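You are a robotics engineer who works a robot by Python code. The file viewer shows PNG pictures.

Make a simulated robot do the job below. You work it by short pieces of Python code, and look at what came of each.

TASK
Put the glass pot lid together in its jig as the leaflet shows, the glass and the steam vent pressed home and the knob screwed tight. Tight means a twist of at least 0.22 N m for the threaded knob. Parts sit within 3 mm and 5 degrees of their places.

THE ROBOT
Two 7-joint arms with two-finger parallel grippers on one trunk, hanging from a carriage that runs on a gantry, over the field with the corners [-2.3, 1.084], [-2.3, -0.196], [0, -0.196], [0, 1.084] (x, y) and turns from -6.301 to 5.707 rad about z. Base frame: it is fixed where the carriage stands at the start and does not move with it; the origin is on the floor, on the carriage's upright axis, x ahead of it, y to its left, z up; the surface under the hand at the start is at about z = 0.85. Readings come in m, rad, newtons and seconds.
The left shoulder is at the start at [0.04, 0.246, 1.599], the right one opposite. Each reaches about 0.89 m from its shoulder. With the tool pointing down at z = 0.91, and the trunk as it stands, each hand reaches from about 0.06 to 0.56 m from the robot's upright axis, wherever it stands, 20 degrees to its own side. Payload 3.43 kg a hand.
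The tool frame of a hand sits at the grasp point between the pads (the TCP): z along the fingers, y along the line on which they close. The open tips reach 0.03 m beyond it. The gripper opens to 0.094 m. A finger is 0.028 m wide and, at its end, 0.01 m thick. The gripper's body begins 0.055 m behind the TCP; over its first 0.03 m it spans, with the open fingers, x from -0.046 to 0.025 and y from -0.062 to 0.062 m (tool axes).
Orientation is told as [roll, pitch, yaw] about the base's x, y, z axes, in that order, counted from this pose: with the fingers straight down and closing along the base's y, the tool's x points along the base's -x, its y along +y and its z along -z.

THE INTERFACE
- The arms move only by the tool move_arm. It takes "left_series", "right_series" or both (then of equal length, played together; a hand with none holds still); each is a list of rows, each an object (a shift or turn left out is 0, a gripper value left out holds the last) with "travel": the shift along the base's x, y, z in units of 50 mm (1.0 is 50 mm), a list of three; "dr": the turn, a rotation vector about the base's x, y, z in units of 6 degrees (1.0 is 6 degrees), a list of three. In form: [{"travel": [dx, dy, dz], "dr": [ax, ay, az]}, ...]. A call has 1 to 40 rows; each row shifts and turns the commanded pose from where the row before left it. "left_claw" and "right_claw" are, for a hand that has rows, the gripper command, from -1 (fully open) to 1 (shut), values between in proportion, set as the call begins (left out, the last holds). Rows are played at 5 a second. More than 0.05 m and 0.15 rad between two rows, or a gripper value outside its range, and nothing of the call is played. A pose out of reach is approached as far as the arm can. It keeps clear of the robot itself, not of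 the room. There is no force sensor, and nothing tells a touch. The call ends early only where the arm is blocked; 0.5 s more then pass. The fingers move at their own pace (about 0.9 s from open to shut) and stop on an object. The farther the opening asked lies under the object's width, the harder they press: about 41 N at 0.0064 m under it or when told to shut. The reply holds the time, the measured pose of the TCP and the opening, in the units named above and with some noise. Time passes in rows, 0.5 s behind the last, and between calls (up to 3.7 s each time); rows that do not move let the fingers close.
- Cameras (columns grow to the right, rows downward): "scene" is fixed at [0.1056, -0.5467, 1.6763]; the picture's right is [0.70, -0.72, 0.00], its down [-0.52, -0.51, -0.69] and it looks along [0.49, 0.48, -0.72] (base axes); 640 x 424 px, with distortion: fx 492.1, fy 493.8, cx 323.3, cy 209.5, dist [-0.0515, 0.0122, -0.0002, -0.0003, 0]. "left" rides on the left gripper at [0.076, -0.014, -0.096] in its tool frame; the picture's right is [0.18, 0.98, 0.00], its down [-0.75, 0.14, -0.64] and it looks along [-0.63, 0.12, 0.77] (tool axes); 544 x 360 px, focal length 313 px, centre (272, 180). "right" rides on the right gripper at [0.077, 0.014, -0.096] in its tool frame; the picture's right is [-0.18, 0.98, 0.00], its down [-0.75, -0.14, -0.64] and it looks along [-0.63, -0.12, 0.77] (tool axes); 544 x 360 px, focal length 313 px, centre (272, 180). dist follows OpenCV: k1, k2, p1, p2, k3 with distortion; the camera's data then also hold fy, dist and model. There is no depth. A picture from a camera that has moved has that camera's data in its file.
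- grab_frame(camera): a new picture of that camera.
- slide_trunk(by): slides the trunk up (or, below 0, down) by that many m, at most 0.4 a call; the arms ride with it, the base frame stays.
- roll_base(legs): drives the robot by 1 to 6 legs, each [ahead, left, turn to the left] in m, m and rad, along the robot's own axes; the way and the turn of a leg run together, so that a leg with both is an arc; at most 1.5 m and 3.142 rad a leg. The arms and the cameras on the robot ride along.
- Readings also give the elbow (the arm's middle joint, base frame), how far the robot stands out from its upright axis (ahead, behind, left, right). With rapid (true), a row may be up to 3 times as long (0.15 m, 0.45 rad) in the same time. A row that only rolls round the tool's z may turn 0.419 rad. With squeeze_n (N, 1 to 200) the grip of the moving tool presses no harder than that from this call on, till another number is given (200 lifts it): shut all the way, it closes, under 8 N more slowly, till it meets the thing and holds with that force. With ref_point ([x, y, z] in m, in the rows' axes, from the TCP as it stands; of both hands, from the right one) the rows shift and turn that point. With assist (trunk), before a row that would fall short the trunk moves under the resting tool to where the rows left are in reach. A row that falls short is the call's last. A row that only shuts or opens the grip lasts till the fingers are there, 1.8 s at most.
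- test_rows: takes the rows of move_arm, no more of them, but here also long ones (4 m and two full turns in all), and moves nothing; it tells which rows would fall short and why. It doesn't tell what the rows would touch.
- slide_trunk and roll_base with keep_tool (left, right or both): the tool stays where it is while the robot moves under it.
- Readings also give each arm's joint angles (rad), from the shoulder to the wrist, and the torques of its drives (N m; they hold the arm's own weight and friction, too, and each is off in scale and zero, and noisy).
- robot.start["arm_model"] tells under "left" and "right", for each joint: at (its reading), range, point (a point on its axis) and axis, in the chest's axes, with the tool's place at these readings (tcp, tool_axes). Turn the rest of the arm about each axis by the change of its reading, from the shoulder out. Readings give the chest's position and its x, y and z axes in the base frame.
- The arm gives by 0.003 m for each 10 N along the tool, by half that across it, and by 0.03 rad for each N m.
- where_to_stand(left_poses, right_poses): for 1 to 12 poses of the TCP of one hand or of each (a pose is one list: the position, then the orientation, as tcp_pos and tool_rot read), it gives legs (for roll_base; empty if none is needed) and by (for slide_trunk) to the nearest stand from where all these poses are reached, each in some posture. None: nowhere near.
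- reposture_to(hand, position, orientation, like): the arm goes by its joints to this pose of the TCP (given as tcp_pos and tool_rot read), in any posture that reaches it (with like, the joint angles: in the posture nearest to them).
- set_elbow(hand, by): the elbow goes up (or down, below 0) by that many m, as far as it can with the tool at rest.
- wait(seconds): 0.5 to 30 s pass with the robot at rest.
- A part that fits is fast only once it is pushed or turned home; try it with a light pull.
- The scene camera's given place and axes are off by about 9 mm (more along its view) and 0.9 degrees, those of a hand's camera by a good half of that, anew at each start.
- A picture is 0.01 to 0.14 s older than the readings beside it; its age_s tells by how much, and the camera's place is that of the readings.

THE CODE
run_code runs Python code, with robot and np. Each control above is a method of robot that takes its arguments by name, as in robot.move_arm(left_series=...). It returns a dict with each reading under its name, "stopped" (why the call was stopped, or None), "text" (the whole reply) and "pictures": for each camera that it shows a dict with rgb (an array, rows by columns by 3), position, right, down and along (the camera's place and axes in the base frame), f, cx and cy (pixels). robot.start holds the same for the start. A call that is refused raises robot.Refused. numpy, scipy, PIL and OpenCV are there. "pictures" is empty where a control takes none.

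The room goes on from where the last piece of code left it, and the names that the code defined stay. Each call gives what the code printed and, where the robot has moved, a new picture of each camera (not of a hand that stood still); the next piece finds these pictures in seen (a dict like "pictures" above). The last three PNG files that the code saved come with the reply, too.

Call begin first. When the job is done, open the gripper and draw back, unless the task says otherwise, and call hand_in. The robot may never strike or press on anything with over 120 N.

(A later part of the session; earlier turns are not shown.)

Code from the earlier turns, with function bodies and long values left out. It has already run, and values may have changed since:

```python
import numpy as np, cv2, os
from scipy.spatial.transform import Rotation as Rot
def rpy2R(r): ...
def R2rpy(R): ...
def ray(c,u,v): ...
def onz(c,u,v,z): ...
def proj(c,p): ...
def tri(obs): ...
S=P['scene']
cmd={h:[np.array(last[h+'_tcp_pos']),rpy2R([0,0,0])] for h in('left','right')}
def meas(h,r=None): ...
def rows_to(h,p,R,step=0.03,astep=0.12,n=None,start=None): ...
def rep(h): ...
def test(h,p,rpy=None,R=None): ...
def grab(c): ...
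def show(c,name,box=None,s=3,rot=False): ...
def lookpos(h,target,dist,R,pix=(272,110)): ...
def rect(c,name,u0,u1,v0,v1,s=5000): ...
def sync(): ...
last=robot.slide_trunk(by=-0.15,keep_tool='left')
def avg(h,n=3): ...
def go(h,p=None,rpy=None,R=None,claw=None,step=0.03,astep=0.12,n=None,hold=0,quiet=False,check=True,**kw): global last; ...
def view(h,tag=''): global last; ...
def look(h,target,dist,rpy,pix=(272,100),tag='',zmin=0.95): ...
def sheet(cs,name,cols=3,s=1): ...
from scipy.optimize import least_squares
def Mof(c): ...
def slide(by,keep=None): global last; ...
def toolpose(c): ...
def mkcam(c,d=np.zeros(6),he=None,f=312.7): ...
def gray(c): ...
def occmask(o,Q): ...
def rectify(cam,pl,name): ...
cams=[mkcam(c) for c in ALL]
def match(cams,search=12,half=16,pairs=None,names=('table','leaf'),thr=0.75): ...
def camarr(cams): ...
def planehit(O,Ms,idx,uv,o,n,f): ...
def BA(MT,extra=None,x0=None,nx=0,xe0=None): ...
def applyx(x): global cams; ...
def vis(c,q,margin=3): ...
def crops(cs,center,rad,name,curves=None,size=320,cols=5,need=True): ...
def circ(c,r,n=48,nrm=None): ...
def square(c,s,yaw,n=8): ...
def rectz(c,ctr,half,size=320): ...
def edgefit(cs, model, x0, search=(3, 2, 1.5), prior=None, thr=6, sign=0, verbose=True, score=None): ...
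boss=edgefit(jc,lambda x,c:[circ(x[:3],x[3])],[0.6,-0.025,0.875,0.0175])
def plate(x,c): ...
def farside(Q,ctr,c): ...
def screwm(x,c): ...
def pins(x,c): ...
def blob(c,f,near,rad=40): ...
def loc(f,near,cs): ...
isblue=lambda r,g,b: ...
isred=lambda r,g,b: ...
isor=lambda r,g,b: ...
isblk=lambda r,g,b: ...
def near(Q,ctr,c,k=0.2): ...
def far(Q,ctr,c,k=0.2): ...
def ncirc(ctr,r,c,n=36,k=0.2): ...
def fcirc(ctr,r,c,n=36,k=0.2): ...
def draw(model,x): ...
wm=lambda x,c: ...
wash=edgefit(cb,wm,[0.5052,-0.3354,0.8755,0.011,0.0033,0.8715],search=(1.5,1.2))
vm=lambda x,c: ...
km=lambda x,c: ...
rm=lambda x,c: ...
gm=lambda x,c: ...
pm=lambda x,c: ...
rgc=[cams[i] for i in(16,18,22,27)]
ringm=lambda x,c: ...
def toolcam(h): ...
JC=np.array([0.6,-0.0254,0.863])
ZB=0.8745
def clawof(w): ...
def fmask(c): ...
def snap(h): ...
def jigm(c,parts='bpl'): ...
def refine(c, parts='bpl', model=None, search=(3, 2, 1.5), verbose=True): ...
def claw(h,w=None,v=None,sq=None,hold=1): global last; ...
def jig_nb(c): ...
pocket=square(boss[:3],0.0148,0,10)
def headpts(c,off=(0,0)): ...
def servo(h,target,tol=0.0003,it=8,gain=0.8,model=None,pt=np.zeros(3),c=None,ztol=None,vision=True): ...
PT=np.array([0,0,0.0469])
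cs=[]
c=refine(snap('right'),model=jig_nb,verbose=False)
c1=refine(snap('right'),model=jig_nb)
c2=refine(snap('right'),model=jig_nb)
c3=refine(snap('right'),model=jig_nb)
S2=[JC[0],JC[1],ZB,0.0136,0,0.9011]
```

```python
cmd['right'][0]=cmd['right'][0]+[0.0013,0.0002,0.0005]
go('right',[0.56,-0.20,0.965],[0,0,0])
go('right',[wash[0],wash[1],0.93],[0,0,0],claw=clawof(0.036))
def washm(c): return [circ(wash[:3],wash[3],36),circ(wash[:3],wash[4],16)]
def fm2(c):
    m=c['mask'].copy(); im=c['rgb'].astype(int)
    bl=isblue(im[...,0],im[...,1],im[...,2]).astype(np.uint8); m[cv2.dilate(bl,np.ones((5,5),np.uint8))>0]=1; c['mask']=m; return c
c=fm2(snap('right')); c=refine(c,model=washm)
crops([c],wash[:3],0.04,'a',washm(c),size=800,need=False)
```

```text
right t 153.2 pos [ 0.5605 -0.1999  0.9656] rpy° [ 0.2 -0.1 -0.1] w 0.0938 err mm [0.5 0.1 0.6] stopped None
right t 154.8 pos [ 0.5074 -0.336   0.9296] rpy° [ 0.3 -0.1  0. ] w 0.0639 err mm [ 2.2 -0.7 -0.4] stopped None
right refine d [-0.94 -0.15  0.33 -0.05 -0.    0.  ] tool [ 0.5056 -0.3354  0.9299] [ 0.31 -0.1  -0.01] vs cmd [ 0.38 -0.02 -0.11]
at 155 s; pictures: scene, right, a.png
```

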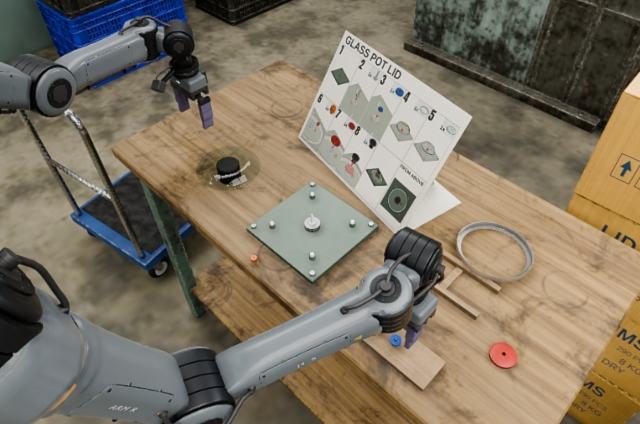

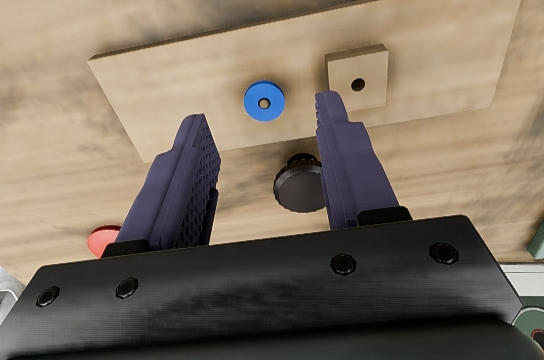

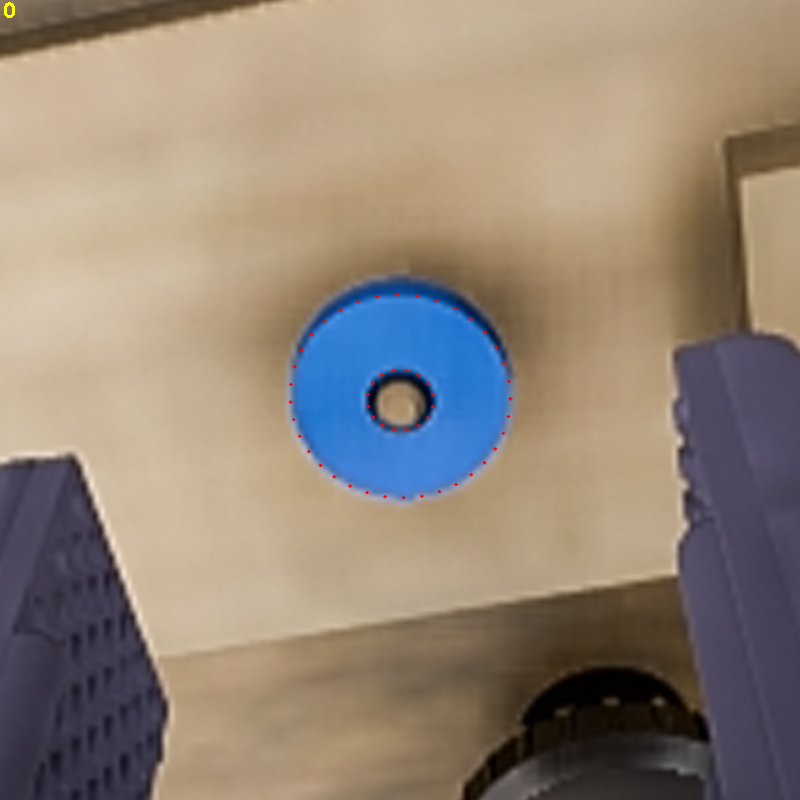

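```python
print(last['right_grip_width'])
go('right',[wash[0],wash[1],0.898],[-0.2,0,0],step=0.01)
c=refine(fm2(snap('right')),model=washm)
e=np.array([wash[0],wash[1],0.898])-(c['p']+c['R']@[0,0,0.023]+[0,0,0.023]); print(e)
if np.abs(e[:2]).max()>0.0004: go('right',cmd['right'][0]+e*[1,1,0]); c=refine(fm2(snap('right')),model=washm)
claw('right',v=1,sq=12)
last=robot.wait(seconds=0.5); print(last['right_grip_width'])
cg=fm2(snap('right'))
go('right',cmd['right'][0]+[0,0,0.012],step=0.003)
go('right',cmd['right'][0]+[0,0,0.035],step=0.012)
cu=fm2(snap('right'))
show(cg,'a',(200,60,340,170),6); show(cu,'b',(200,60,340,170),6)
```

```text
0.049
right t 157.0 pos [ 0.5055 -0.3356  0.8983] rpy° [-0.2 -0.2  0.1] w 0.0361 err mm [ 0.3 -0.3  0.3] stopped None
right refine d [-0.59  0.19 -0.05  0.01 -0.    0.  ] tool [ 0.5053 -0.3355  0.8979] [-0.09 -0.3  -0.01] vs cmd [ 0.05 -0.18 -0.1 ]
[-0.0002  0.0002  0.0001]
right width 0.0214
0.0214
right t 161.7 pos [ 0.5054 -0.3365  0.9088] rpy° [-0.1 -0.3  0.1] w 0.0214 err mm [ 0.2 -1.2 -1.2] stopped None
Traceback (most recent call last):
  File "code39", line 11, in <module>
    go('right',cmd['right'][0]+[0,0,0.035],step=0.012)
    ~~^^^^^^^^^^^^^^^^^^^^^^^^^^^^^^^^^^^^^^^^^^^^^^^^
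  File "code10", line 10, in go
    if 'every row is in reach' not in t: raise RuntimeError(t)
                                         ^^^^^^^^^^^^^^^^^^^^^
RuntimeError: right hand would fall short: row 1 (row 1: the arm would meet the robot's body; short by 0.015 m and 0.0 rad; another posture of the arm reaches the last pose; with assist the robot looks for a place from which the rows are in reach)
at 162 s; pictures: scene, right
```

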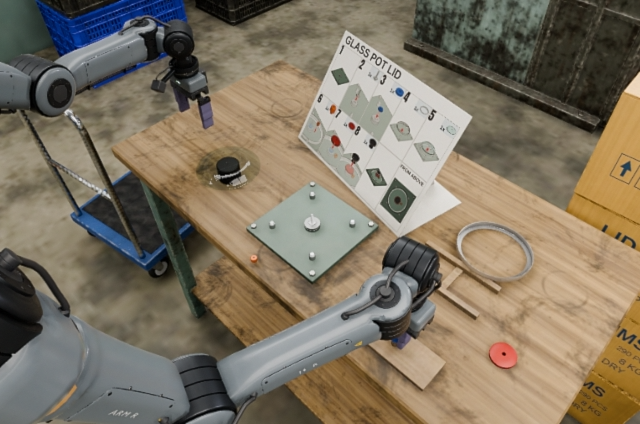

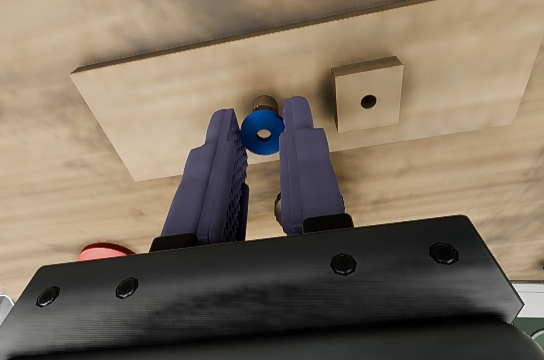

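```python
go('right',[wash[0]+0.003,wash[1],0.928],step=0.01)
go('right',[0.56,-0.22,0.945],[0,0,0],step=0.02)
go('right',[JC[0],JC[1],0.942],[0,0,0],step=0.025)
def inhand(c):
    t=toolcam(c['h']); t['rgb']=c['rgb']; t['h']=c['h']; t['mask']=c['mask']; return t
c=snap('right')
def nofinger(c,w,grow=0.0):
    # mask from the fingers' boxes in the tool frame
    t=toolcam(c['h']); m=np.ones((360,544),np.uint8)
    for s in(-1,1):
        for (z0,z1,th,xw) in[(0.008,0.0305,0.0125,0.0155),(-0.06,0.012,0.024,0.017)]:
            B=np.array([[x,s*(w/2+y),z] for x in(-xw,xw) for y in(-0.0005-grow,th) for z in(z0,z1)])
            cv2.fillConvexPoly(m,cv2.convexHull(proj(t,B).round().astype(np.int32)),0)
    body=[(0,215),(60,195),(160,218),(544,262),(544,360),(0,360)] if c['h']=='left' else [(0,262),(388,212),(490,188),(544,210),(544,360),(0,360)]
    cv2.fillPoly(m,[np.array(body)],0); return m
c['mask']=nofinger(c,0.022); t=inhand(c)
wt=lambda x,c:[circ(x[:3],0.011,48),circ(x[:3],0.0033,20)]
zt=cg['p'][2]-wash[2]; print(zt)
wh=edgefit([t],wt,[0,0,0.0233],search=(3,2,1.5),prior=[0.002,0.002,0.0003],thr=8)
crops([t],wh,0.02,'a',wt(wh,0),size=800,need=False)
```

```text
right t 162.6 pos [ 0.5078 -0.3354  0.9294] rpy° [-0.1 -0.3  0.1] w 0.0214 err mm [-0.4 -0.1  1.4] stopped None
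right t 164.5 pos [ 0.5602 -0.2202  0.945 ] rpy° [-0.2 -0.2  0.1] w 0.0214 err mm [ 0.2 -0.2  0. ] stopped None
right t 166.4 pos [ 0.6025 -0.0252  0.942 ] rpy° [-0.2 -0.2  0.1] w 0.0214 err mm [2.5 0.2 0. ] stopped None
0.02310218666825048
fit [-0.0001  0.0001  0.0234] n 40 med 0.19
at 167 s; pictures: scene, right, a.png
```

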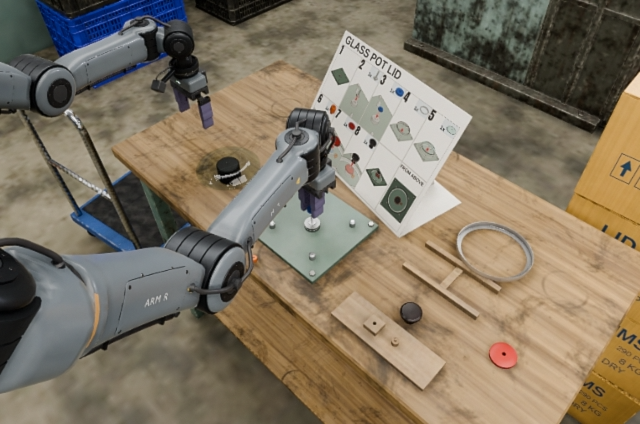

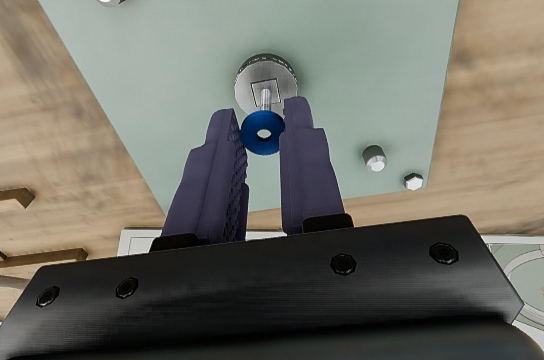

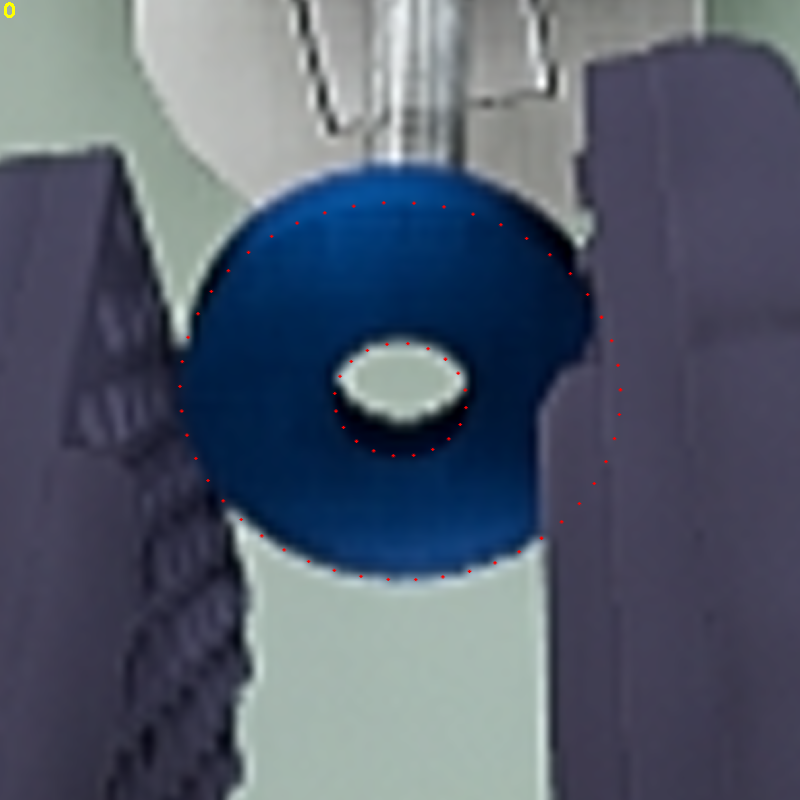

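```python
HW={'left':None,'right':None}
def snap(h):
    raw=view(h); c=mkcam(raw); c['raw']=raw; c['mask']=nofinger(c,raw['w']+0.001)
    if HW[h] is not None:
        t=toolcam(h); cv2.fillConvexPoly(c['mask'],cv2.convexHull(proj(t,HW[h]).round().astype(np.int32)),0)
    return c
HW['right']=np.vstack([circ([0,0,0.0234],0.013),circ([0,0,0.0274],0.013)])
ZT=0.9011
PT=np.array([-0.0001,0.0001,0.0274])
go('right',[JC[0]-0.001,JC[1],0.934],step=0.004)
c=servo('right',[JC[0],JC[1],ZT+0.0015],model=jig_nb,pt=PT,tol=0.0002,it=7,gain=0.7)
crops([c],[JC[0],JC[1],ZT],0.025,'a',[circ([JC[0],JC[1],ZT],0.0023,16)]+jigm(c),size=800,need=False)
```

```text
right t 167.8 pos [ 0.5988 -0.025   0.9333] rpy° [-0.2 -0.3  0.1] w 0.0214 err mm [-0.2  0.4 -0.7] stopped None
  e mm [ 0.84  0.26 -3.52] rpy [-0.02 -0.21  0.06] cmd-target [-0.9  0.1  4. ]
  e mm [ 0.19 -0.38 -1.45] rpy [-0.03 -0.25  0.06] cmd-target [-0.3  0.3  1.5]
  e mm [-0.51  0.25 -0.25] rpy [ 0.02 -0.13  0.08] cmd-target [-0.2  0.   0.5]
  e mm [-0.32  0.23 -0.2 ] rpy [ 0.01 -0.17  0.07] cmd-target [-0.5  0.2  0.3]
  e mm [ 0.35 -0.68 -0.13] rpy [-0.06 -0.16  0.03] cmd-target [-0.8  0.4  0.2]
  e mm [ 0.43  0.93 -0.09] rpy [ 0.04 -0.13  0.06] cmd-target [-0.5 -0.1  0.1]
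  e mm [-0.28  0.1  -0.11] rpy [-0.02 -0.21  0.05] cmd-target [-0.2  0.5  0.1]
at 174 s; pictures: scene, right, a.png
```

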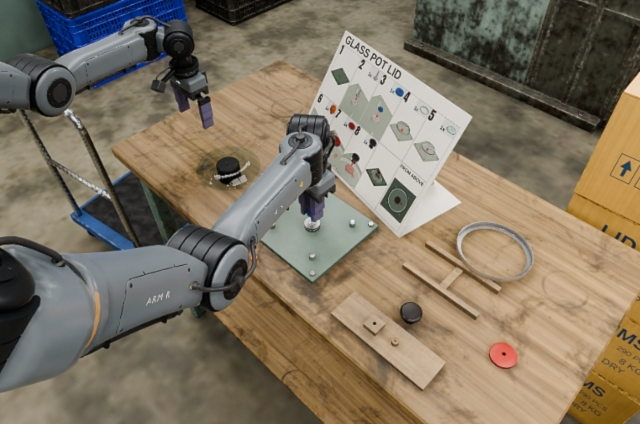

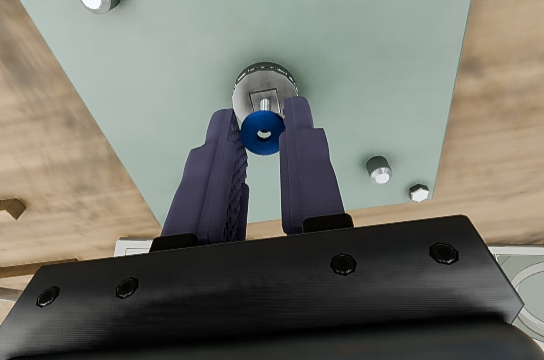

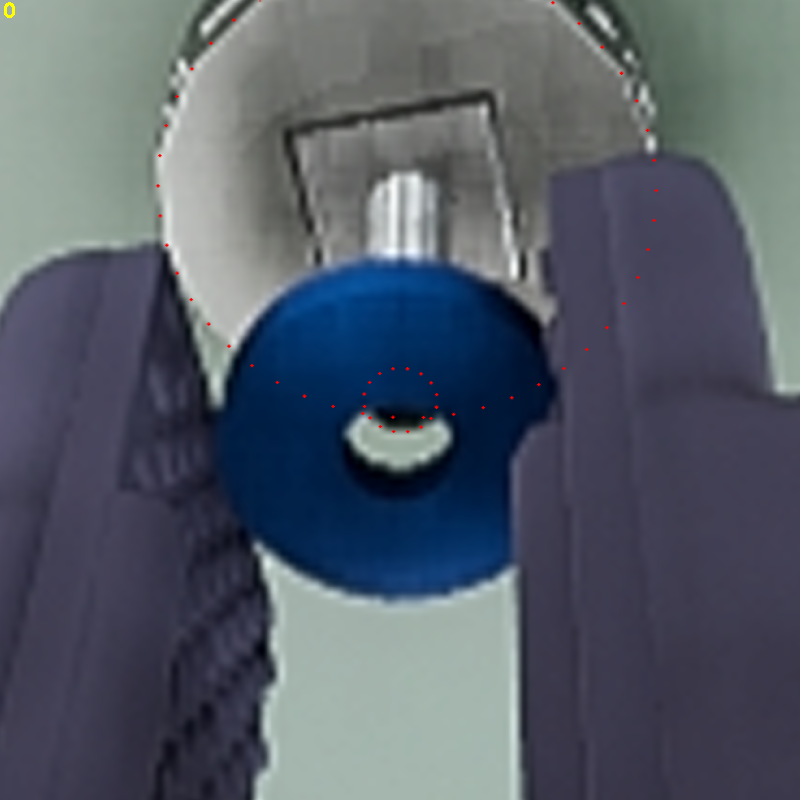

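```python
def descend(h,steps,pt,ref,model=jig_nb,corr=0.4):
    cs=[]; e=np.zeros(3)
    for dz in steps:
        go(h,cmd[h][0]+[-corr*e[0],-corr*e[1],-dz],quiet=True,step=0.003)
        c=refine(snap(h),model=model,verbose=False); cs.append(c)
        e=c['p']+c['R']@pt-ref
        print('off mm',(e*1000).round(2),'z-cmd',round((c['p'][2]-cmd[h][0][2])*1000,1),last[h+'_joint torques'])
    return cs
cs=descend('right',[0.002,0.002,0.003],PT,[JC[0],JC[1],ZT])
crops(cs,[JC[0],JC[1],ZT],0.02,'a',None,size=500,need=False)
```

```text
off mm [ 0.09  0.04 -0.69] z-cmd -0.2 [20.41, -5.01, -0.31, 9.54, -0.11, -0.22, -0.1]
off mm [ 0.2   0.01 -2.72] z-cmd -0.3 [20.48, -5.04, -0.45, 9.43, -0.12, -0.15, -0.06]
off mm [ 0.07 -0.01 -5.8 ] z-cmd -0.4 [19.97, -5.21, -0.42, 9.4, -0.06, -0.17, -0.11]
at 177 s; pictures: scene, right, a.png
```

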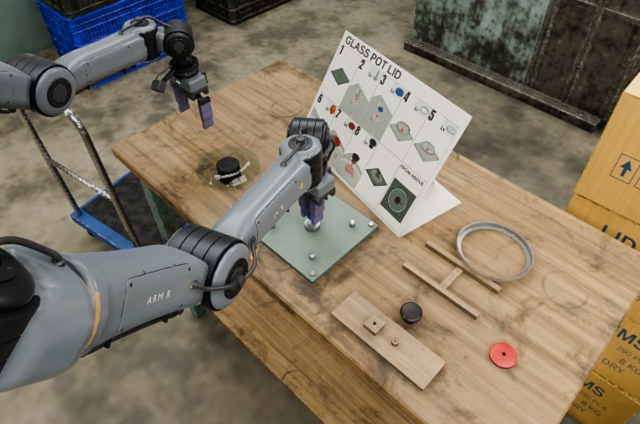

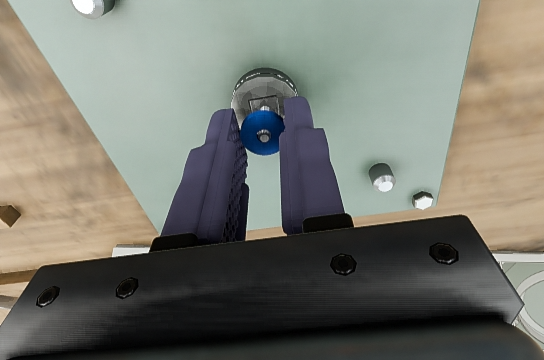

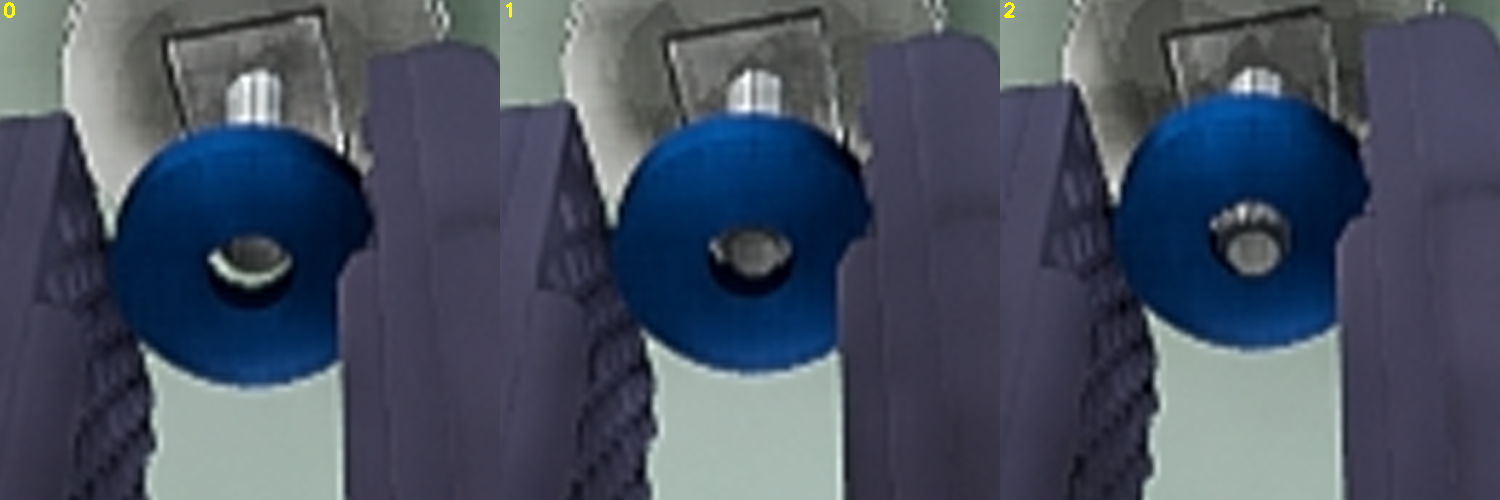

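```python
cs=descend('right',[0.007,0.006,0.0042],PT,[JC[0],JC[1],ZB])
claw('right',0.045,sq=40); HW['right']=None
c1=refine(snap('right'),model=jig_nb)
go('right',cmd['right'][0]+[0,0,0.045],step=0.015)
c2=refine(snap('right'),model=jig_nb)
go('right',[0.55,-0.03,0.96],[0,-20,0],claw=-1)
c3=refine(snap('right'),model=jig_nb)
wm2=lambda x,c:[circ(x[:3],0.011,36)]
for c in (c1,c2,c3): c['mask']=nofinger(c,c['raw']['w'])
w2=edgefit([c1,c2,c3],wm2,[JC[0],JC[1],0.8785],search=(2,1.5))
crops([c1,c2,c3],boss[:3]+[0,0,0.01],0.025,'a',wm2(w2,0)+[circ([JC[0],JC[1],ZT],0.0023,16)],size=530,need=False)
```

```text
off mm [ 0.22  0.24 13.98] z-cmd -0.2 [19.87, -5.01, -0.07, 8.82, -0.1, -0.17, -0.05]
off mm [-0.06  0.02  8.22] z-cmd 0.1 [20.21, -5.14, -0.13, 9.3, -0.07, -0.18, -0.04]
off mm [0.33 0.3  3.58] z-cmd -0.4 [20.73, -5.24, -0.4, 9.35, -0.09, -0.21, -0.07]
right width 0.0453
right refine d [-0.1   0.89  0.55  0.03  0.07  0.68] tool [ 0.6    -0.0255  0.9052] [ 0.21 -0.01  0.02] vs cmd [ 0.48 -0.38 -0.64]
right t 184.1 pos [ 0.6004 -0.0252  0.9495] rpy° [ 0.2  0.  -0.1] w 0.0453 err mm [ 0.9 -0.1 -1.4] stopped None
right refine d [ 0.79 -0.27  0.42  0.05  7.68  0.13] tool [ 0.601  -0.0254  0.9501] [ 0.18  0.4  -0.04] vs cmd [ 1.48 -0.28 -0.79]
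right t 186.0 pos [ 0.5505 -0.0309  0.958 ] rpy° [  0.1 -19.9  -0.1] w 0.0937 err mm [ 0.5 -0.9 -2. ] stopped None
right refine d [ 0.33 -0.11  0.88  0.2   5.93 -0.02] tool [ 0.5514 -0.0312  0.9594] [  0.13 -19.56  -0.07] vs cmd [ 1.4  -1.19 -0.56]
fit [ 0.6004 -0.0251  0.8785] n 102 med 0.13
at 186 s; pictures: scene, right, a.png
```

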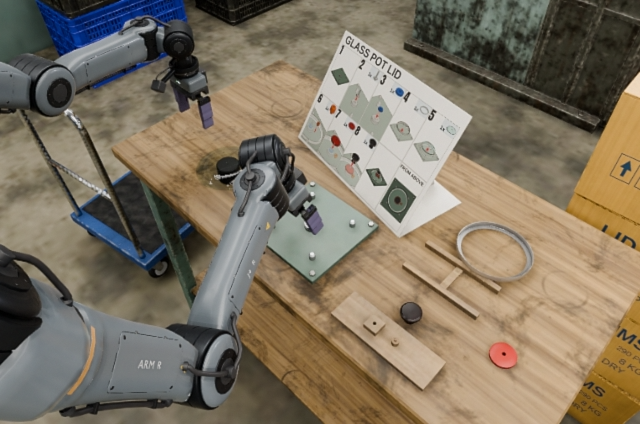

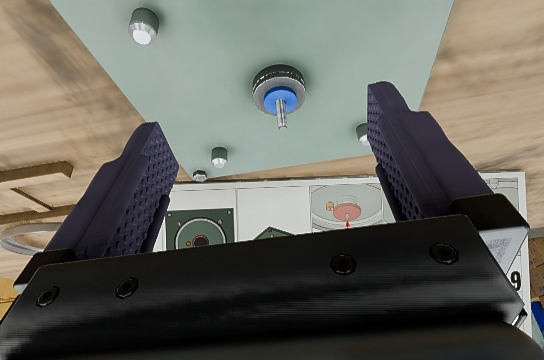

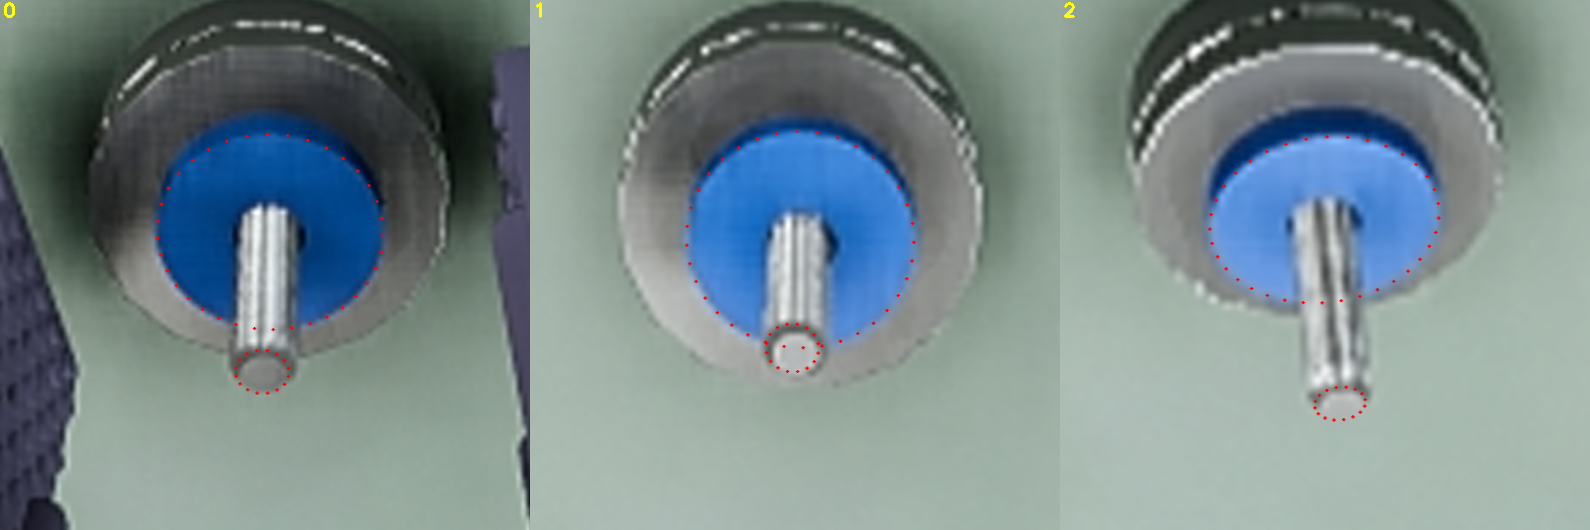

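```python
def tcirc(x,r,dz,n=90):
    Rr=Rot.from_rotvec([x[3],x[4],0]).as_matrix()
    return circ([0,0,dz],r,n)@Rr.T+x[:3]
def ringm(x,c):
    ctr=x[:3]; A=tcirc(x,x[5],x[6]); B=tcirc(x,x[5],0); C=tcirc(x,x[7],0.002)
    return [(A,far(A,ctr,c,0.0)),(B,near(B,ctr,c,0.2)),(C,far(C,ctr,c,-0.3))]
c=cams[27]
pts_=[(260,11),(215,25),(320,10)]
x0=[0.822,-0.353,0.858,0,0.09,0.080,0.013,0.070]
# hand-picked outline points in view 27
def fr(x):
    r=[]
    for cu,pp in[(0,[(390-870/7,160-77/7),(390-400/7,160-200/7),(390-1350/7,160-240/7),(390-1495/7,160-520/7),(390-128/7,160-560/7)]),(1,[(390-780/7,160-1092/7),(390-400/7,160-1015/7),(390-1200/7,160-978/7)]),(2,[(390-870/7,160-178/7),(390-242/7,160-610/7),(390-1390/7,160-540/7)])]:
        q=proj(c,[tcirc(x,x[5],x[6],2000),tcirc(x,x[5],0,2000),tcirc(x,x[7],0.002,2000)][cu])
        r+=[np.linalg.norm(q-(np.array(p)-0.5),axis=1).min() for p in pp]
    return np.r_[r,(x[5]-0.080)/0.0005,(tcirc(x,x[5],0)[:,2].min()-0.851)/0.0005,x[3]/0.02]
s=least_squares(fr,x0,x_scale=0.001); print(s.x,s.fun.round(1))
ring=edgefit(rgc,ringm,s.x,search=(3,2,1.5),prior=[0.01,0.01,0.003,0.03,0.03,0.001,0.002,0.002],thr=8)
crops(rgc,ring[:3],0.1,'b',draw(ringm,ring),size=600,cols=2,need=False)
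for z in(0.8,0.95,1.1): print('cart handle',onz(S,65,108,z),onz(S,10,80,z))
go('left',[0.55,0.33,1.10],[0,-45,0])
print(robot.where_to_stand(right_poses=[[0.74,-0.35,0.90,0,0,1.57],[0.74,-0.35,0.96,0,0,1.57],[0.52,-0.025,0.90,0,0,1.57],[0.52,-0.025,0.96,0,0,1.57]])['text'])
```

```text
[ 0.8173 -0.354   0.8589  0.0085  0.0987  0.08    0.012   0.0691] [0.8 0.1 1.1 0.7 0.1 0.1 0.3 0.6 0.3 0.2 0.3 0.  0.  0.4]
fit [ 0.8176 -0.354   0.8582  0.0018  0.0946  0.0797  0.0114  0.0693] n 353 med 0.25
cart handle [0.4543 0.9126 0.8   ] [0.3974 1.2092 0.8   ]
cart handle [0.3946 0.6628 0.95  ] [0.3475 0.9086 0.95  ]
cart handle [0.3349 0.413  1.1   ] [0.2975 0.608  1.1   ]
left t 188.3 pos [0.5483 0.3298 1.0997] rpy° [  0.4 -45.1   0.1] w 0.0939 err mm [-1.7 -0.2 -0.3] stopped None
legs: [[0.0, -0.075, 0.0], [0.0, 0.0, 1.047]]
by: -0.2
at 188 s; pictures: scene, left, b.png
```

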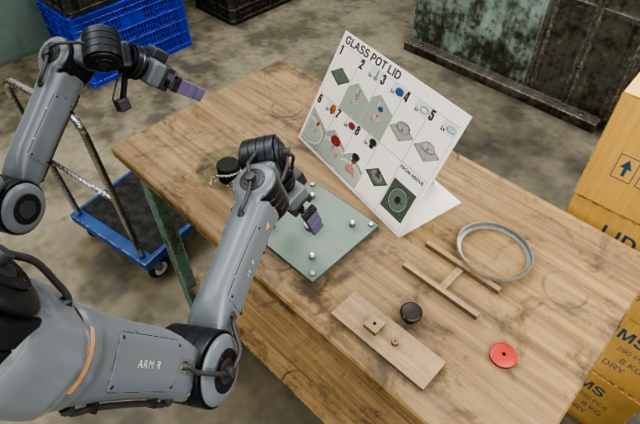

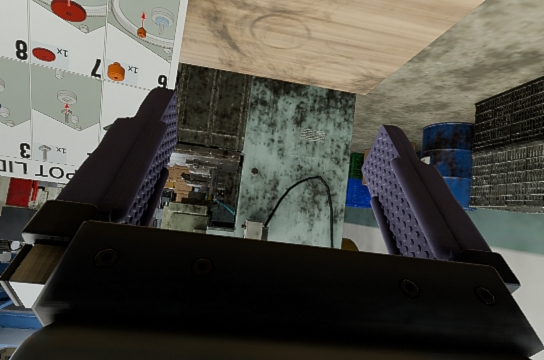

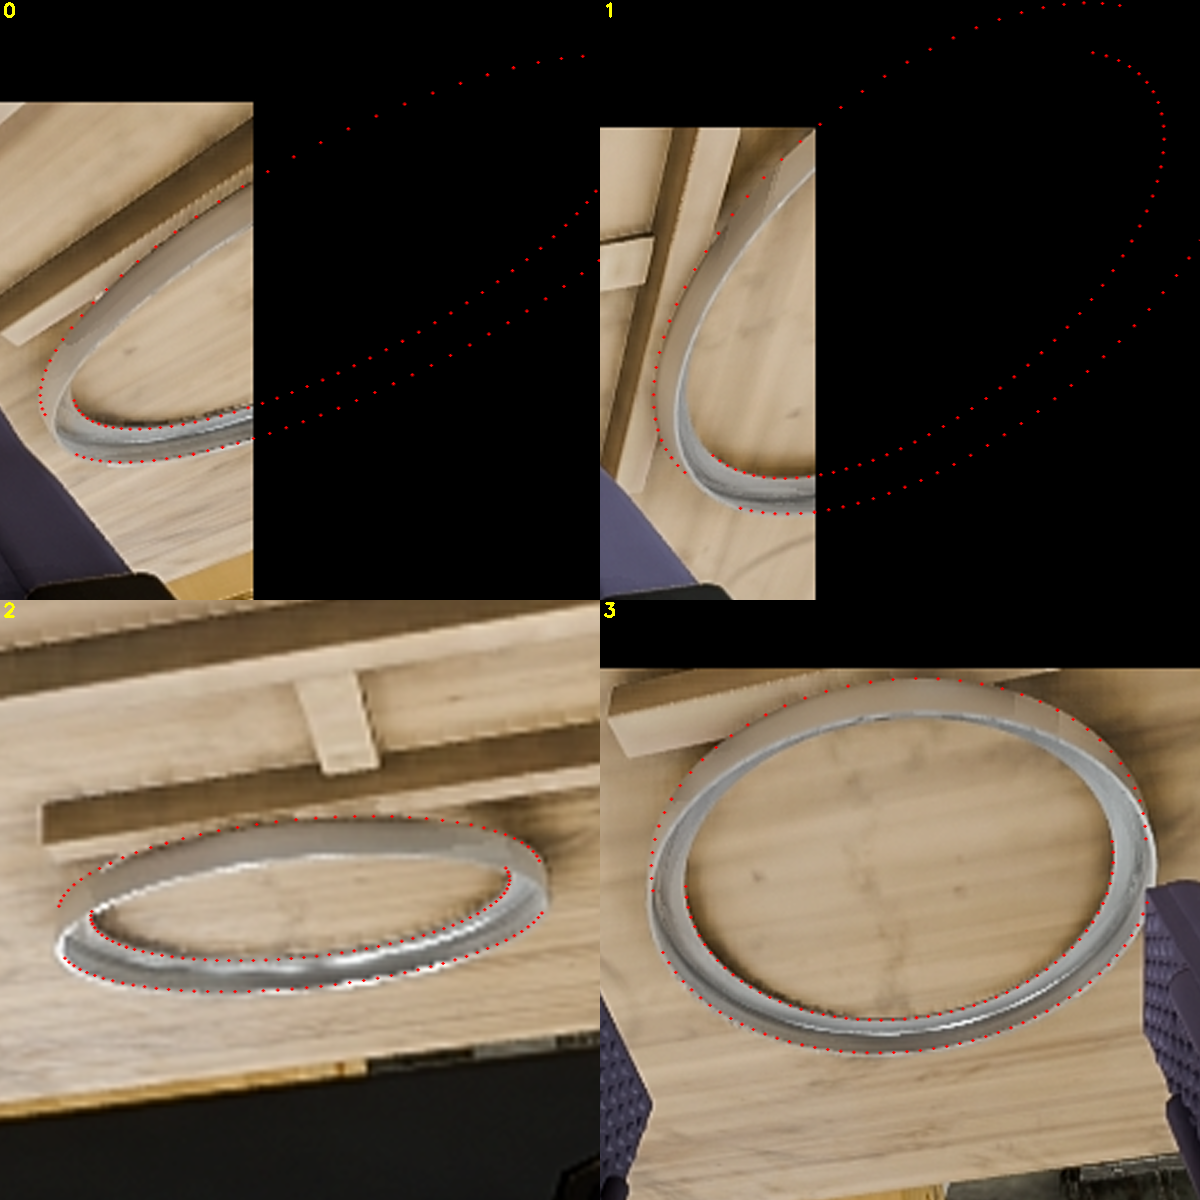

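```python
print(onz(S,137,255,0.17),onz(S,77,215,0.17))
go('right',[0.60,-0.15,0.98],[0,0,45])
go('right',[0.64,-0.30,0.98],[0,0,70])
def roll(legs,keep=None):
    global last
    a={'keep_tool':keep} if keep else {}
    old={h:[cmd[h][0].copy(),cmd[h][1].copy()] for h in cmd}
    r=robot.roll_base(legs=legs,**a)
    if r['stopped'] or 'reach' in r['text']: print(r['text'])
    last=robot.wait(seconds=0.5); sync()
    print('base',last['robot x, y, heading'],'chest',last['chest position'],r['stopped'])
    for h in cmd: print(h,cmd[h][0],np.degrees(R2rpy(cmd[h][1])).round(1))
roll([[0,-0.15,0],[0,0,0.785]],'right')
print(last['text'])
```

```text
[0.4494 0.8029 0.17  ] [0.3835 1.1757 0.17  ]
right t 190.9 pos [ 0.5984 -0.1505  0.9774] rpy° [ 0.5 -0.1 45.2] w 0.0937 err mm [-1.6 -0.5 -2.6] stopped None
right t 192.6 pos [ 0.6402 -0.3007  0.9784] rpy° [ 0.5 -0.2 70. ] w 0.0937 err mm [ 0.2 -0.7 -1.6] stopped None
base [0.001, -0.1524, 0.779] chest [-0.0014, -0.1503, 1.3995] None
left [0.1567 0.4716 1.0991] [  0.1 -45.1  44.8]
right [ 0.6405 -0.3036  0.9791] [-0.1  0.1 70. ]
time: 203.1
left_tcp_pos: [0.1567, 0.4716, 1.0991]
left_tool_rot: [0.002, -0.788, 0.782]
left_grip_width: 0.0939
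left_joint angles: [0.208, 0.007, 0.447, 1.984, -1.112, -1.302, 0.721]
left_joint torques: [8.78, 2.86, -0.2, 10.74, 0.44, 0.46, 0.02]
left_elbow: [-0.0852, 0.1321, 1.0743]
right_tcp_pos: [0.6405, -0.3036, 0.9791]
right_tool_rot: [-0.001, 0.001, 1.222]
right_grip_width: 0.0937
right_joint angles: [0.244, 0.045, 0.99, 1.738, -0.492, -1.955, -0.958]
right_joint torques: [10.06, 10.81, -2.36, 8.65, -0.1, -0.2, -0.08]
right_elbow: [0.3027, -0.2564, 1.075]
trunk travel left (down, up): [-0.552, 0.229]
robot x, y, heading: [0.001, -0.1524, 0.779]
stands out: [0.581, 0.094, 0.438, 0.622]
chest position: [-0.0014, -0.1503, 1.3995]
chest axes: [[0.7105, 0.7037, 0.0], [-0.7037, 0.7105, 0.0], [0.0, 0.0, 1.0]]
at 203 s; pictures: scene, right, left
```

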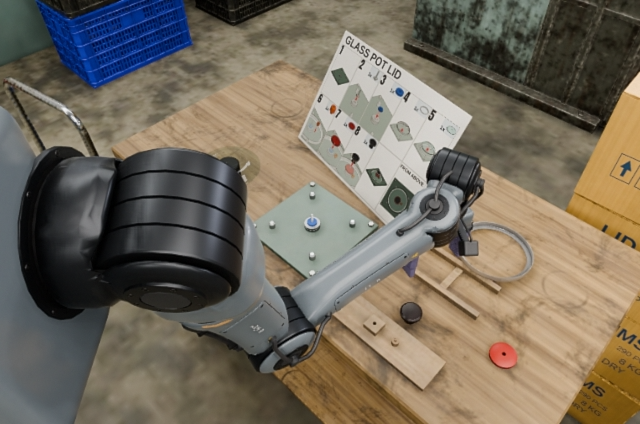

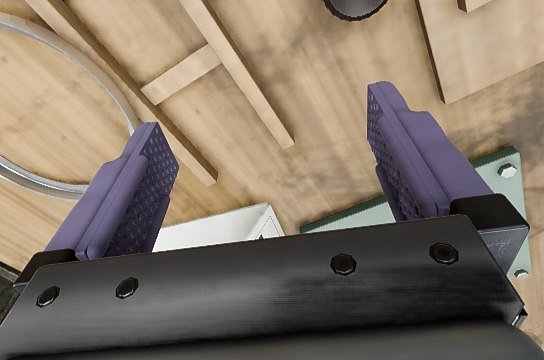

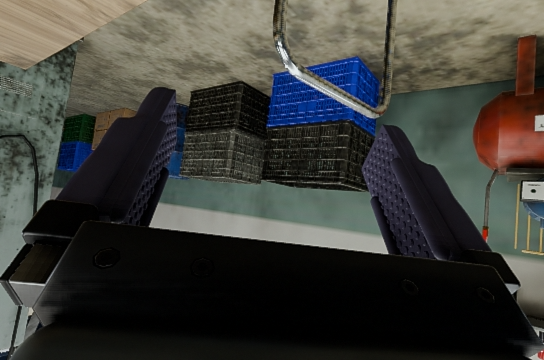

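```python
go('right',[0.76,-0.37,0.96],[0,0,90])
ca=snap('right')
go('right',[0.742,-0.354,0.93],[0,5.4,0][:0] or None,R=Rot.from_rotvec([0,0.094,0]).as_matrix()@rpy2R([0,0,np.pi/2]),claw=clawof(0.024))
cb2=snap('right')
def ringm(x,c):
    ctr=x[:3]; A=tcirc(x,x[5],x[6],120); B=tcirc(x,x[5],0,120); C=tcirc(x,x[7],0.002,120)
    def out(Q): # outer wall faces the camera
        n=(Q-ctr)*[1,1,0]; n/=np.linalg.norm(n,axis=1)[:,None]; d=c['position']-Q; d/=np.linalg.norm(d,axis=1)[:,None]; return (n*d).sum(1)
    return [(A,out(A)<-0.05),(B,out(B)>0.15),(C,out(C)<0.1)]
ring2=edgefit([ca,cb2]+rgc,ringm,ring,search=(3,2,1.5),prior=[0.01,0.01,0.003,0.03,0.03,0.001,0.002,0.002],thr=8)
crops([ca,cb2],ring2[:3]-[0.03,0,0],0.11,'a',draw(ringm,ring2),size=800,cols=2,need=False)
```

```text
right t 205.4 pos [ 0.7588 -0.3691  0.9599] rpy° [ 0.4 -0.1 90.1] w 0.0937 err mm [-1.2  0.9 -0.1] stopped None
right t 207.7 pos [ 0.7418 -0.3546  0.9309] rpy° [ 5.4  0.2 90.1] w 0.0237 err mm [-0.2 -0.6  0.9] stopped None
fit [ 0.8181 -0.354   0.8581  0.0024  0.099   0.0805  0.0114  0.0696] n 663 med 0.29
at 208 s; pictures: scene, right, a.png
```

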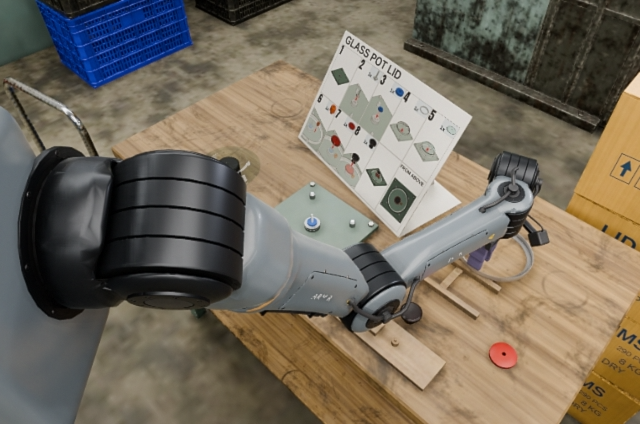

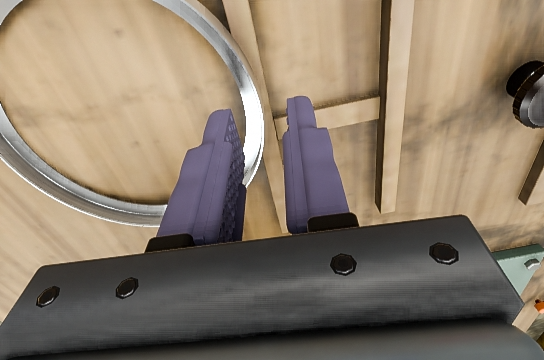

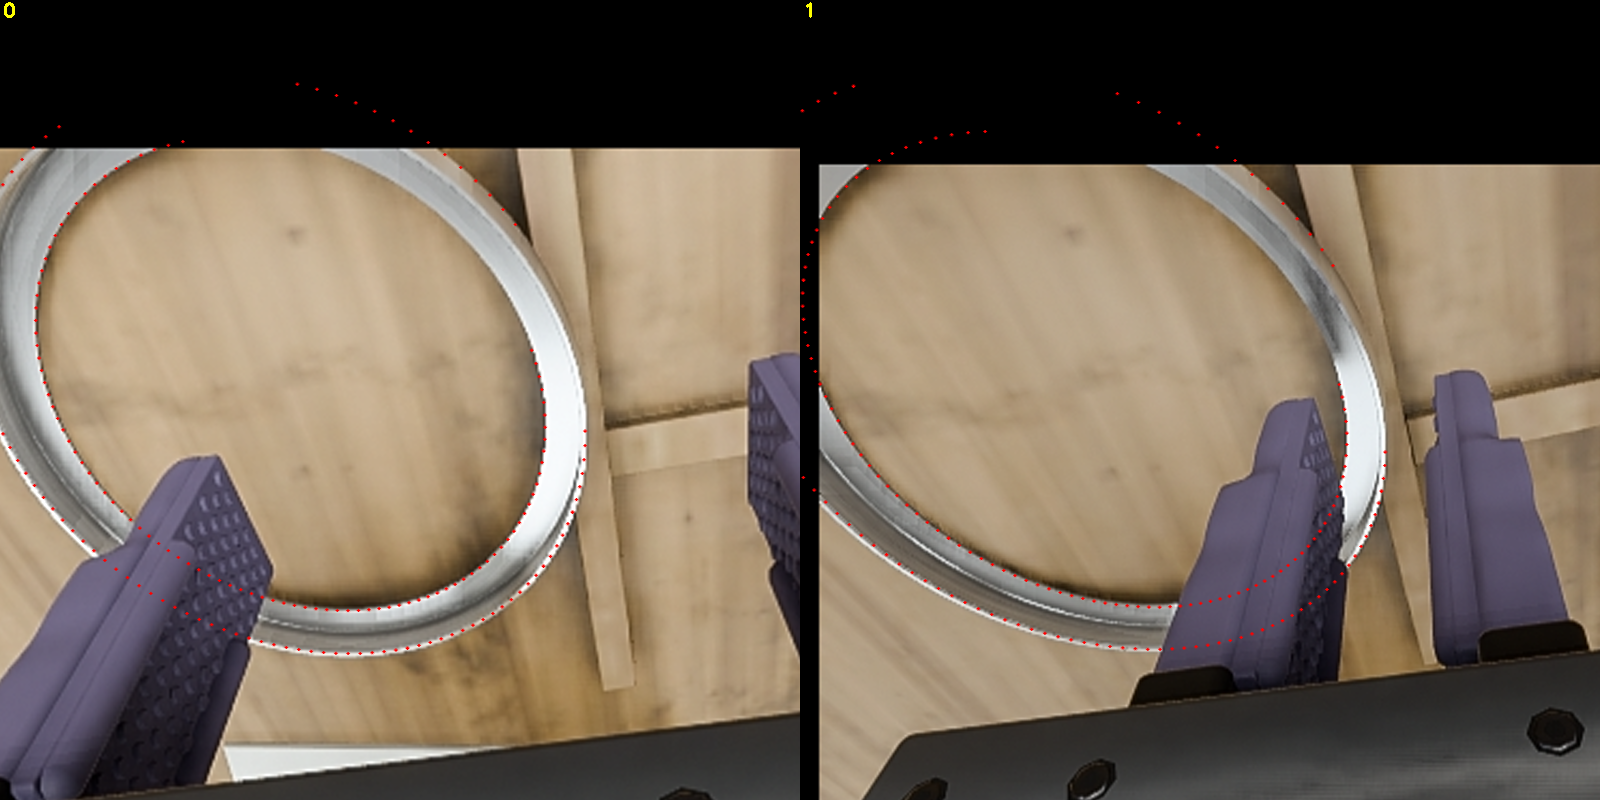

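```python
ring=ring2.copy()
Rr=Rot.from_rotvec([ring[3],ring[4],0]).as_matrix()
Rg_=Rr@rpy2R([0,0,np.pi/2])
tip=ring[:3]+Rr@[-0.0789,0,0.0032]
pg=tip-Rg_[:,2]*0.03; print(pg)
claw('right',0.016)
go('right',pg-Rg_[:,2]*0.015,R=Rg_,step=0.01)
rm_=lambda c:ringm(ring,c)
c=refine(snap('right'),model=rm_)
go('right',cmd['right'][0]+Rg_[:,2]*0.015+(pg-Rg_[:,2]*0.015-c['p']),step=0.005)
c=refine(snap('right'),model=rm_); print('tip in ring frame',Rr.T@(c['p']+c['R'][:,2]*0.03-ring[:3]))
crops([c],tip,0.05,'a',draw(ringm,ring),size=800,need=False)
```

```text
[ 0.7429 -0.3541  0.8989]
right width 0.0158
right t 210.3 pos [ 0.744  -0.3536  0.9153] rpy° [ 5.9 -0.3 90.1] w 0.0158 err mm [-0.3  0.6  1.5] stopped None
right refine d [-0.27 -0.71 -0.72 12.31  0.19 -0.08] tool [ 0.7442 -0.3549  0.914 ] [ 5.8  -1.   90.09] vs cmd [-0.11 -0.72  0.16]
right t 211.9 pos [ 0.7423 -0.3535  0.9003] rpy° [ 5.9 -0.3 90.1] w 0.0158 err mm [-0.7 -0.1  1.6] stopped None
right refine d [ 0.37 -0.63 -0.1  12.95 -0.18 -0.08] tool [ 0.7433 -0.3537  0.8996] [ 5.87 -1.05 90.07] vs cmd [ 0.33 -0.34  0.86]
tip in ring frame [-0.0786  0.0009  0.004 ]
at 212 s; pictures: scene, right, a.png
```

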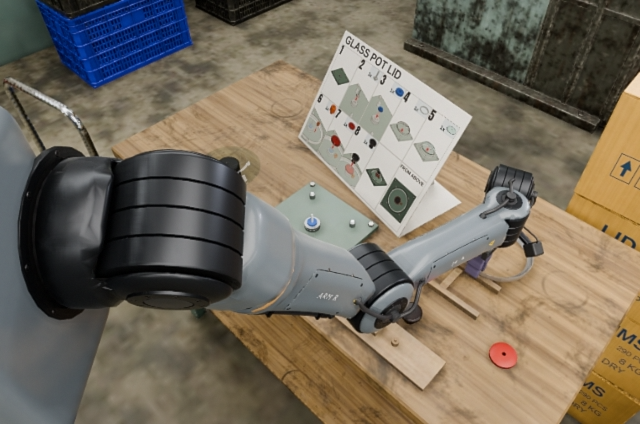

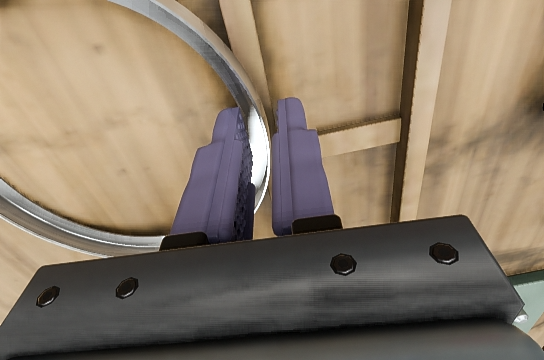

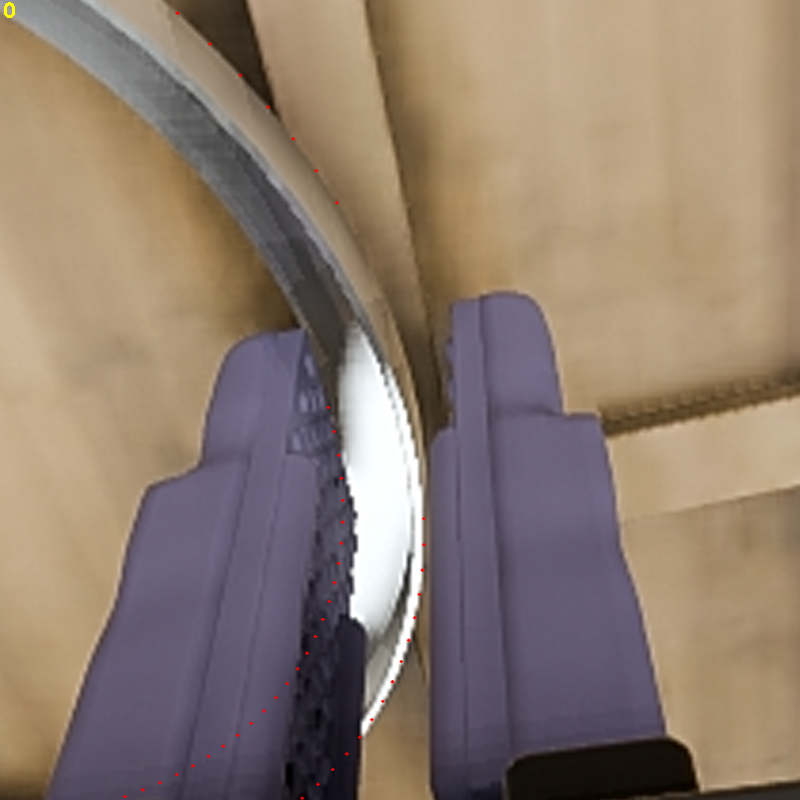

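```python
def edgefit(cs,model,x0,search=(3,2,1.5),prior=None,thr=6,sign=0,verbose=True,score=None,pw=0.8):
    x=np.array(x0,float); x00=x.copy()
    def pts(x,c):
        out=[];T=[];K=[]
        for cv_ in model(x,c):
            k=None
            if isinstance(cv_,tuple): cv_,k=cv_
            out.append(cv_); d1=np.roll(cv_,-1,0)-cv_; d0=cv_-np.roll(cv_,1,0)
            n1=np.linalg.norm(d1,axis=1);n0=np.linalg.norm(d0,axis=1)
            T.append(np.where((np.abs(n1-n0)<0.05*n1)[:,None],d0+d1,np.where((n1>n0)[:,None],d1,d0)))
            K.append(np.ones(len(cv_),bool) if k is None else k)
        return np.vstack(out),np.vstack(T),np.concatenate(K)
    for s in search:
        obs=[]
        for c in cs:
            Q,T,K=pts(x,c); K=K&(((Q-c['position'])@c['along'])>0.02)
            q=proj(c,Q); t=proj(c,Q+T*0.01)-q; t/=np.linalg.norm(t,axis=1)[:,None]+1e-12; n=np.c_[-t[:,1],t[:,0]]
            K&=vis(c,q,3+s)&vis(c,q+n*s)&vis(c,q-n*s)
            if K.sum()<3: continue
            ss=np.arange(-s-0.5,s+0.51,0.25); im=(c['rgb'].astype(np.float32) if score is None else score(c['rgb'].astype(np.float32)))
            pr=0
            for o in(-0.7,0,0.7):
                g=(q[:,None]+ss[None,:,None]*n[:,None]+o*t[:,None]).astype(np.float32)
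                pr=pr+cv2.remap(im,g[...,0],g[...,1],cv2.INTER_CUBIC)/3
            gr=pr[:,4:]-pr[:,:-4]; s2=ss[2:-2]
            gr=np.linalg.norm(gr,axis=2) if gr.ndim==3 else (np.abs(gr) if sign==0 else gr*sign)
            k=gr.argmax(1); K&=(gr.max(1)>thr)&(k>0)&(k<len(s2)-1)
            k=np.clip(k,1,len(s2)-2); ar=np.arange(len(k)); a,b,cc=gr[ar,k-1],gr[ar,k],gr[ar,k+1]
            off=s2[k]+0.25*0.5*(a-cc)/(a-2*b+cc-1e-9)
            if K.sum(): obs.append((c,K,(q+off[:,None]*n)[K],n[K]))
        def f(x):
            r=[((np.atleast_2d(proj(c,pts(x,c)[0][K]))-e)*n).sum(1) for c,K,e,n in obs]
            r=[np.sign(e)*0.5*np.sqrt(np.log1p(4*e*e)) for e in r]
            if prior is not None: r.append((x-x00)/np.array(prior)*pw)
            return np.concatenate(r)
        so=least_squares(f,x,x_scale=0.001); x=so.x
    if verbose: print('fit',x.round(5),'n',len(so.fun),'med',np.median(np.abs(so.fun)).round(2))
    return x
go('right',cmd['right'][0]+Rg_[:,2]*0.0012)
claw('right',v=1,sq=200)
cg=snap('right')
go('right',cmd['right'][0]+[0,0,0.03],step=0.006)
cu=snap('right'); print(last['right_grip_width'],last['right_joint torques'])
# rim pose in the tool frame
def ringT(x,c):  # x: centre(3), tilt(2) in a frame hung on the tool
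    p,R=c['p'],c['R']; F=R@rpy2R([0,0,np.pi/2]).T
    class C: pass
    cc=dict(c); cc['position']=F.T@(c['position']-p)
    return [(Q@F.T+p,k) for Q,k in ringm(np.r_[x[:5],ring[5:]],cc)]
xr0=np.array([0.0789,0,-0.033,0,0])
for c in(cg,cu):
    xr=edgefit([c],ringT,xr0,search=(6,4,2,1.5),prior=[0.002,0.002,0.002,0.05,0.05],thr=8); c['xr']=xr; print(np.degrees(xr[3:]))
crops([cg,cu],tip+[0.04,0,0.02],0.11,'a',lambda c:draw(ringT,c['xr'])(c),size=800,need=False)
```

```text
right t 212.7 pos [ 0.7431 -0.3533  0.8992] rpy° [ 5.9 -0.3 90.1] w 0.0158 err mm [0.3 0.1 1.7] stopped None
right width 0.002
right t 216.0 pos [ 0.7407 -0.3536  0.928 ] rpy° [ 5.9 -0.3 90. ] w 0.0021 err mm [-2.1 -0.2  0.5] stopped None
0.0021 [12.37, 17.21, -1.14, 9.32, -0.14, -0.21, -0.16]
fit [ 0.0791 -0.0009 -0.0331 -0.0155 -0.0054] n 50 med 0.1
[-0.8893 -0.3087]
fit [ 0.079  -0.0005 -0.0315  0.026  -0.0277] n 35 med 0.2
[ 1.4891 -1.5876]
at 216 s; pictures: scene, right, a.png
```

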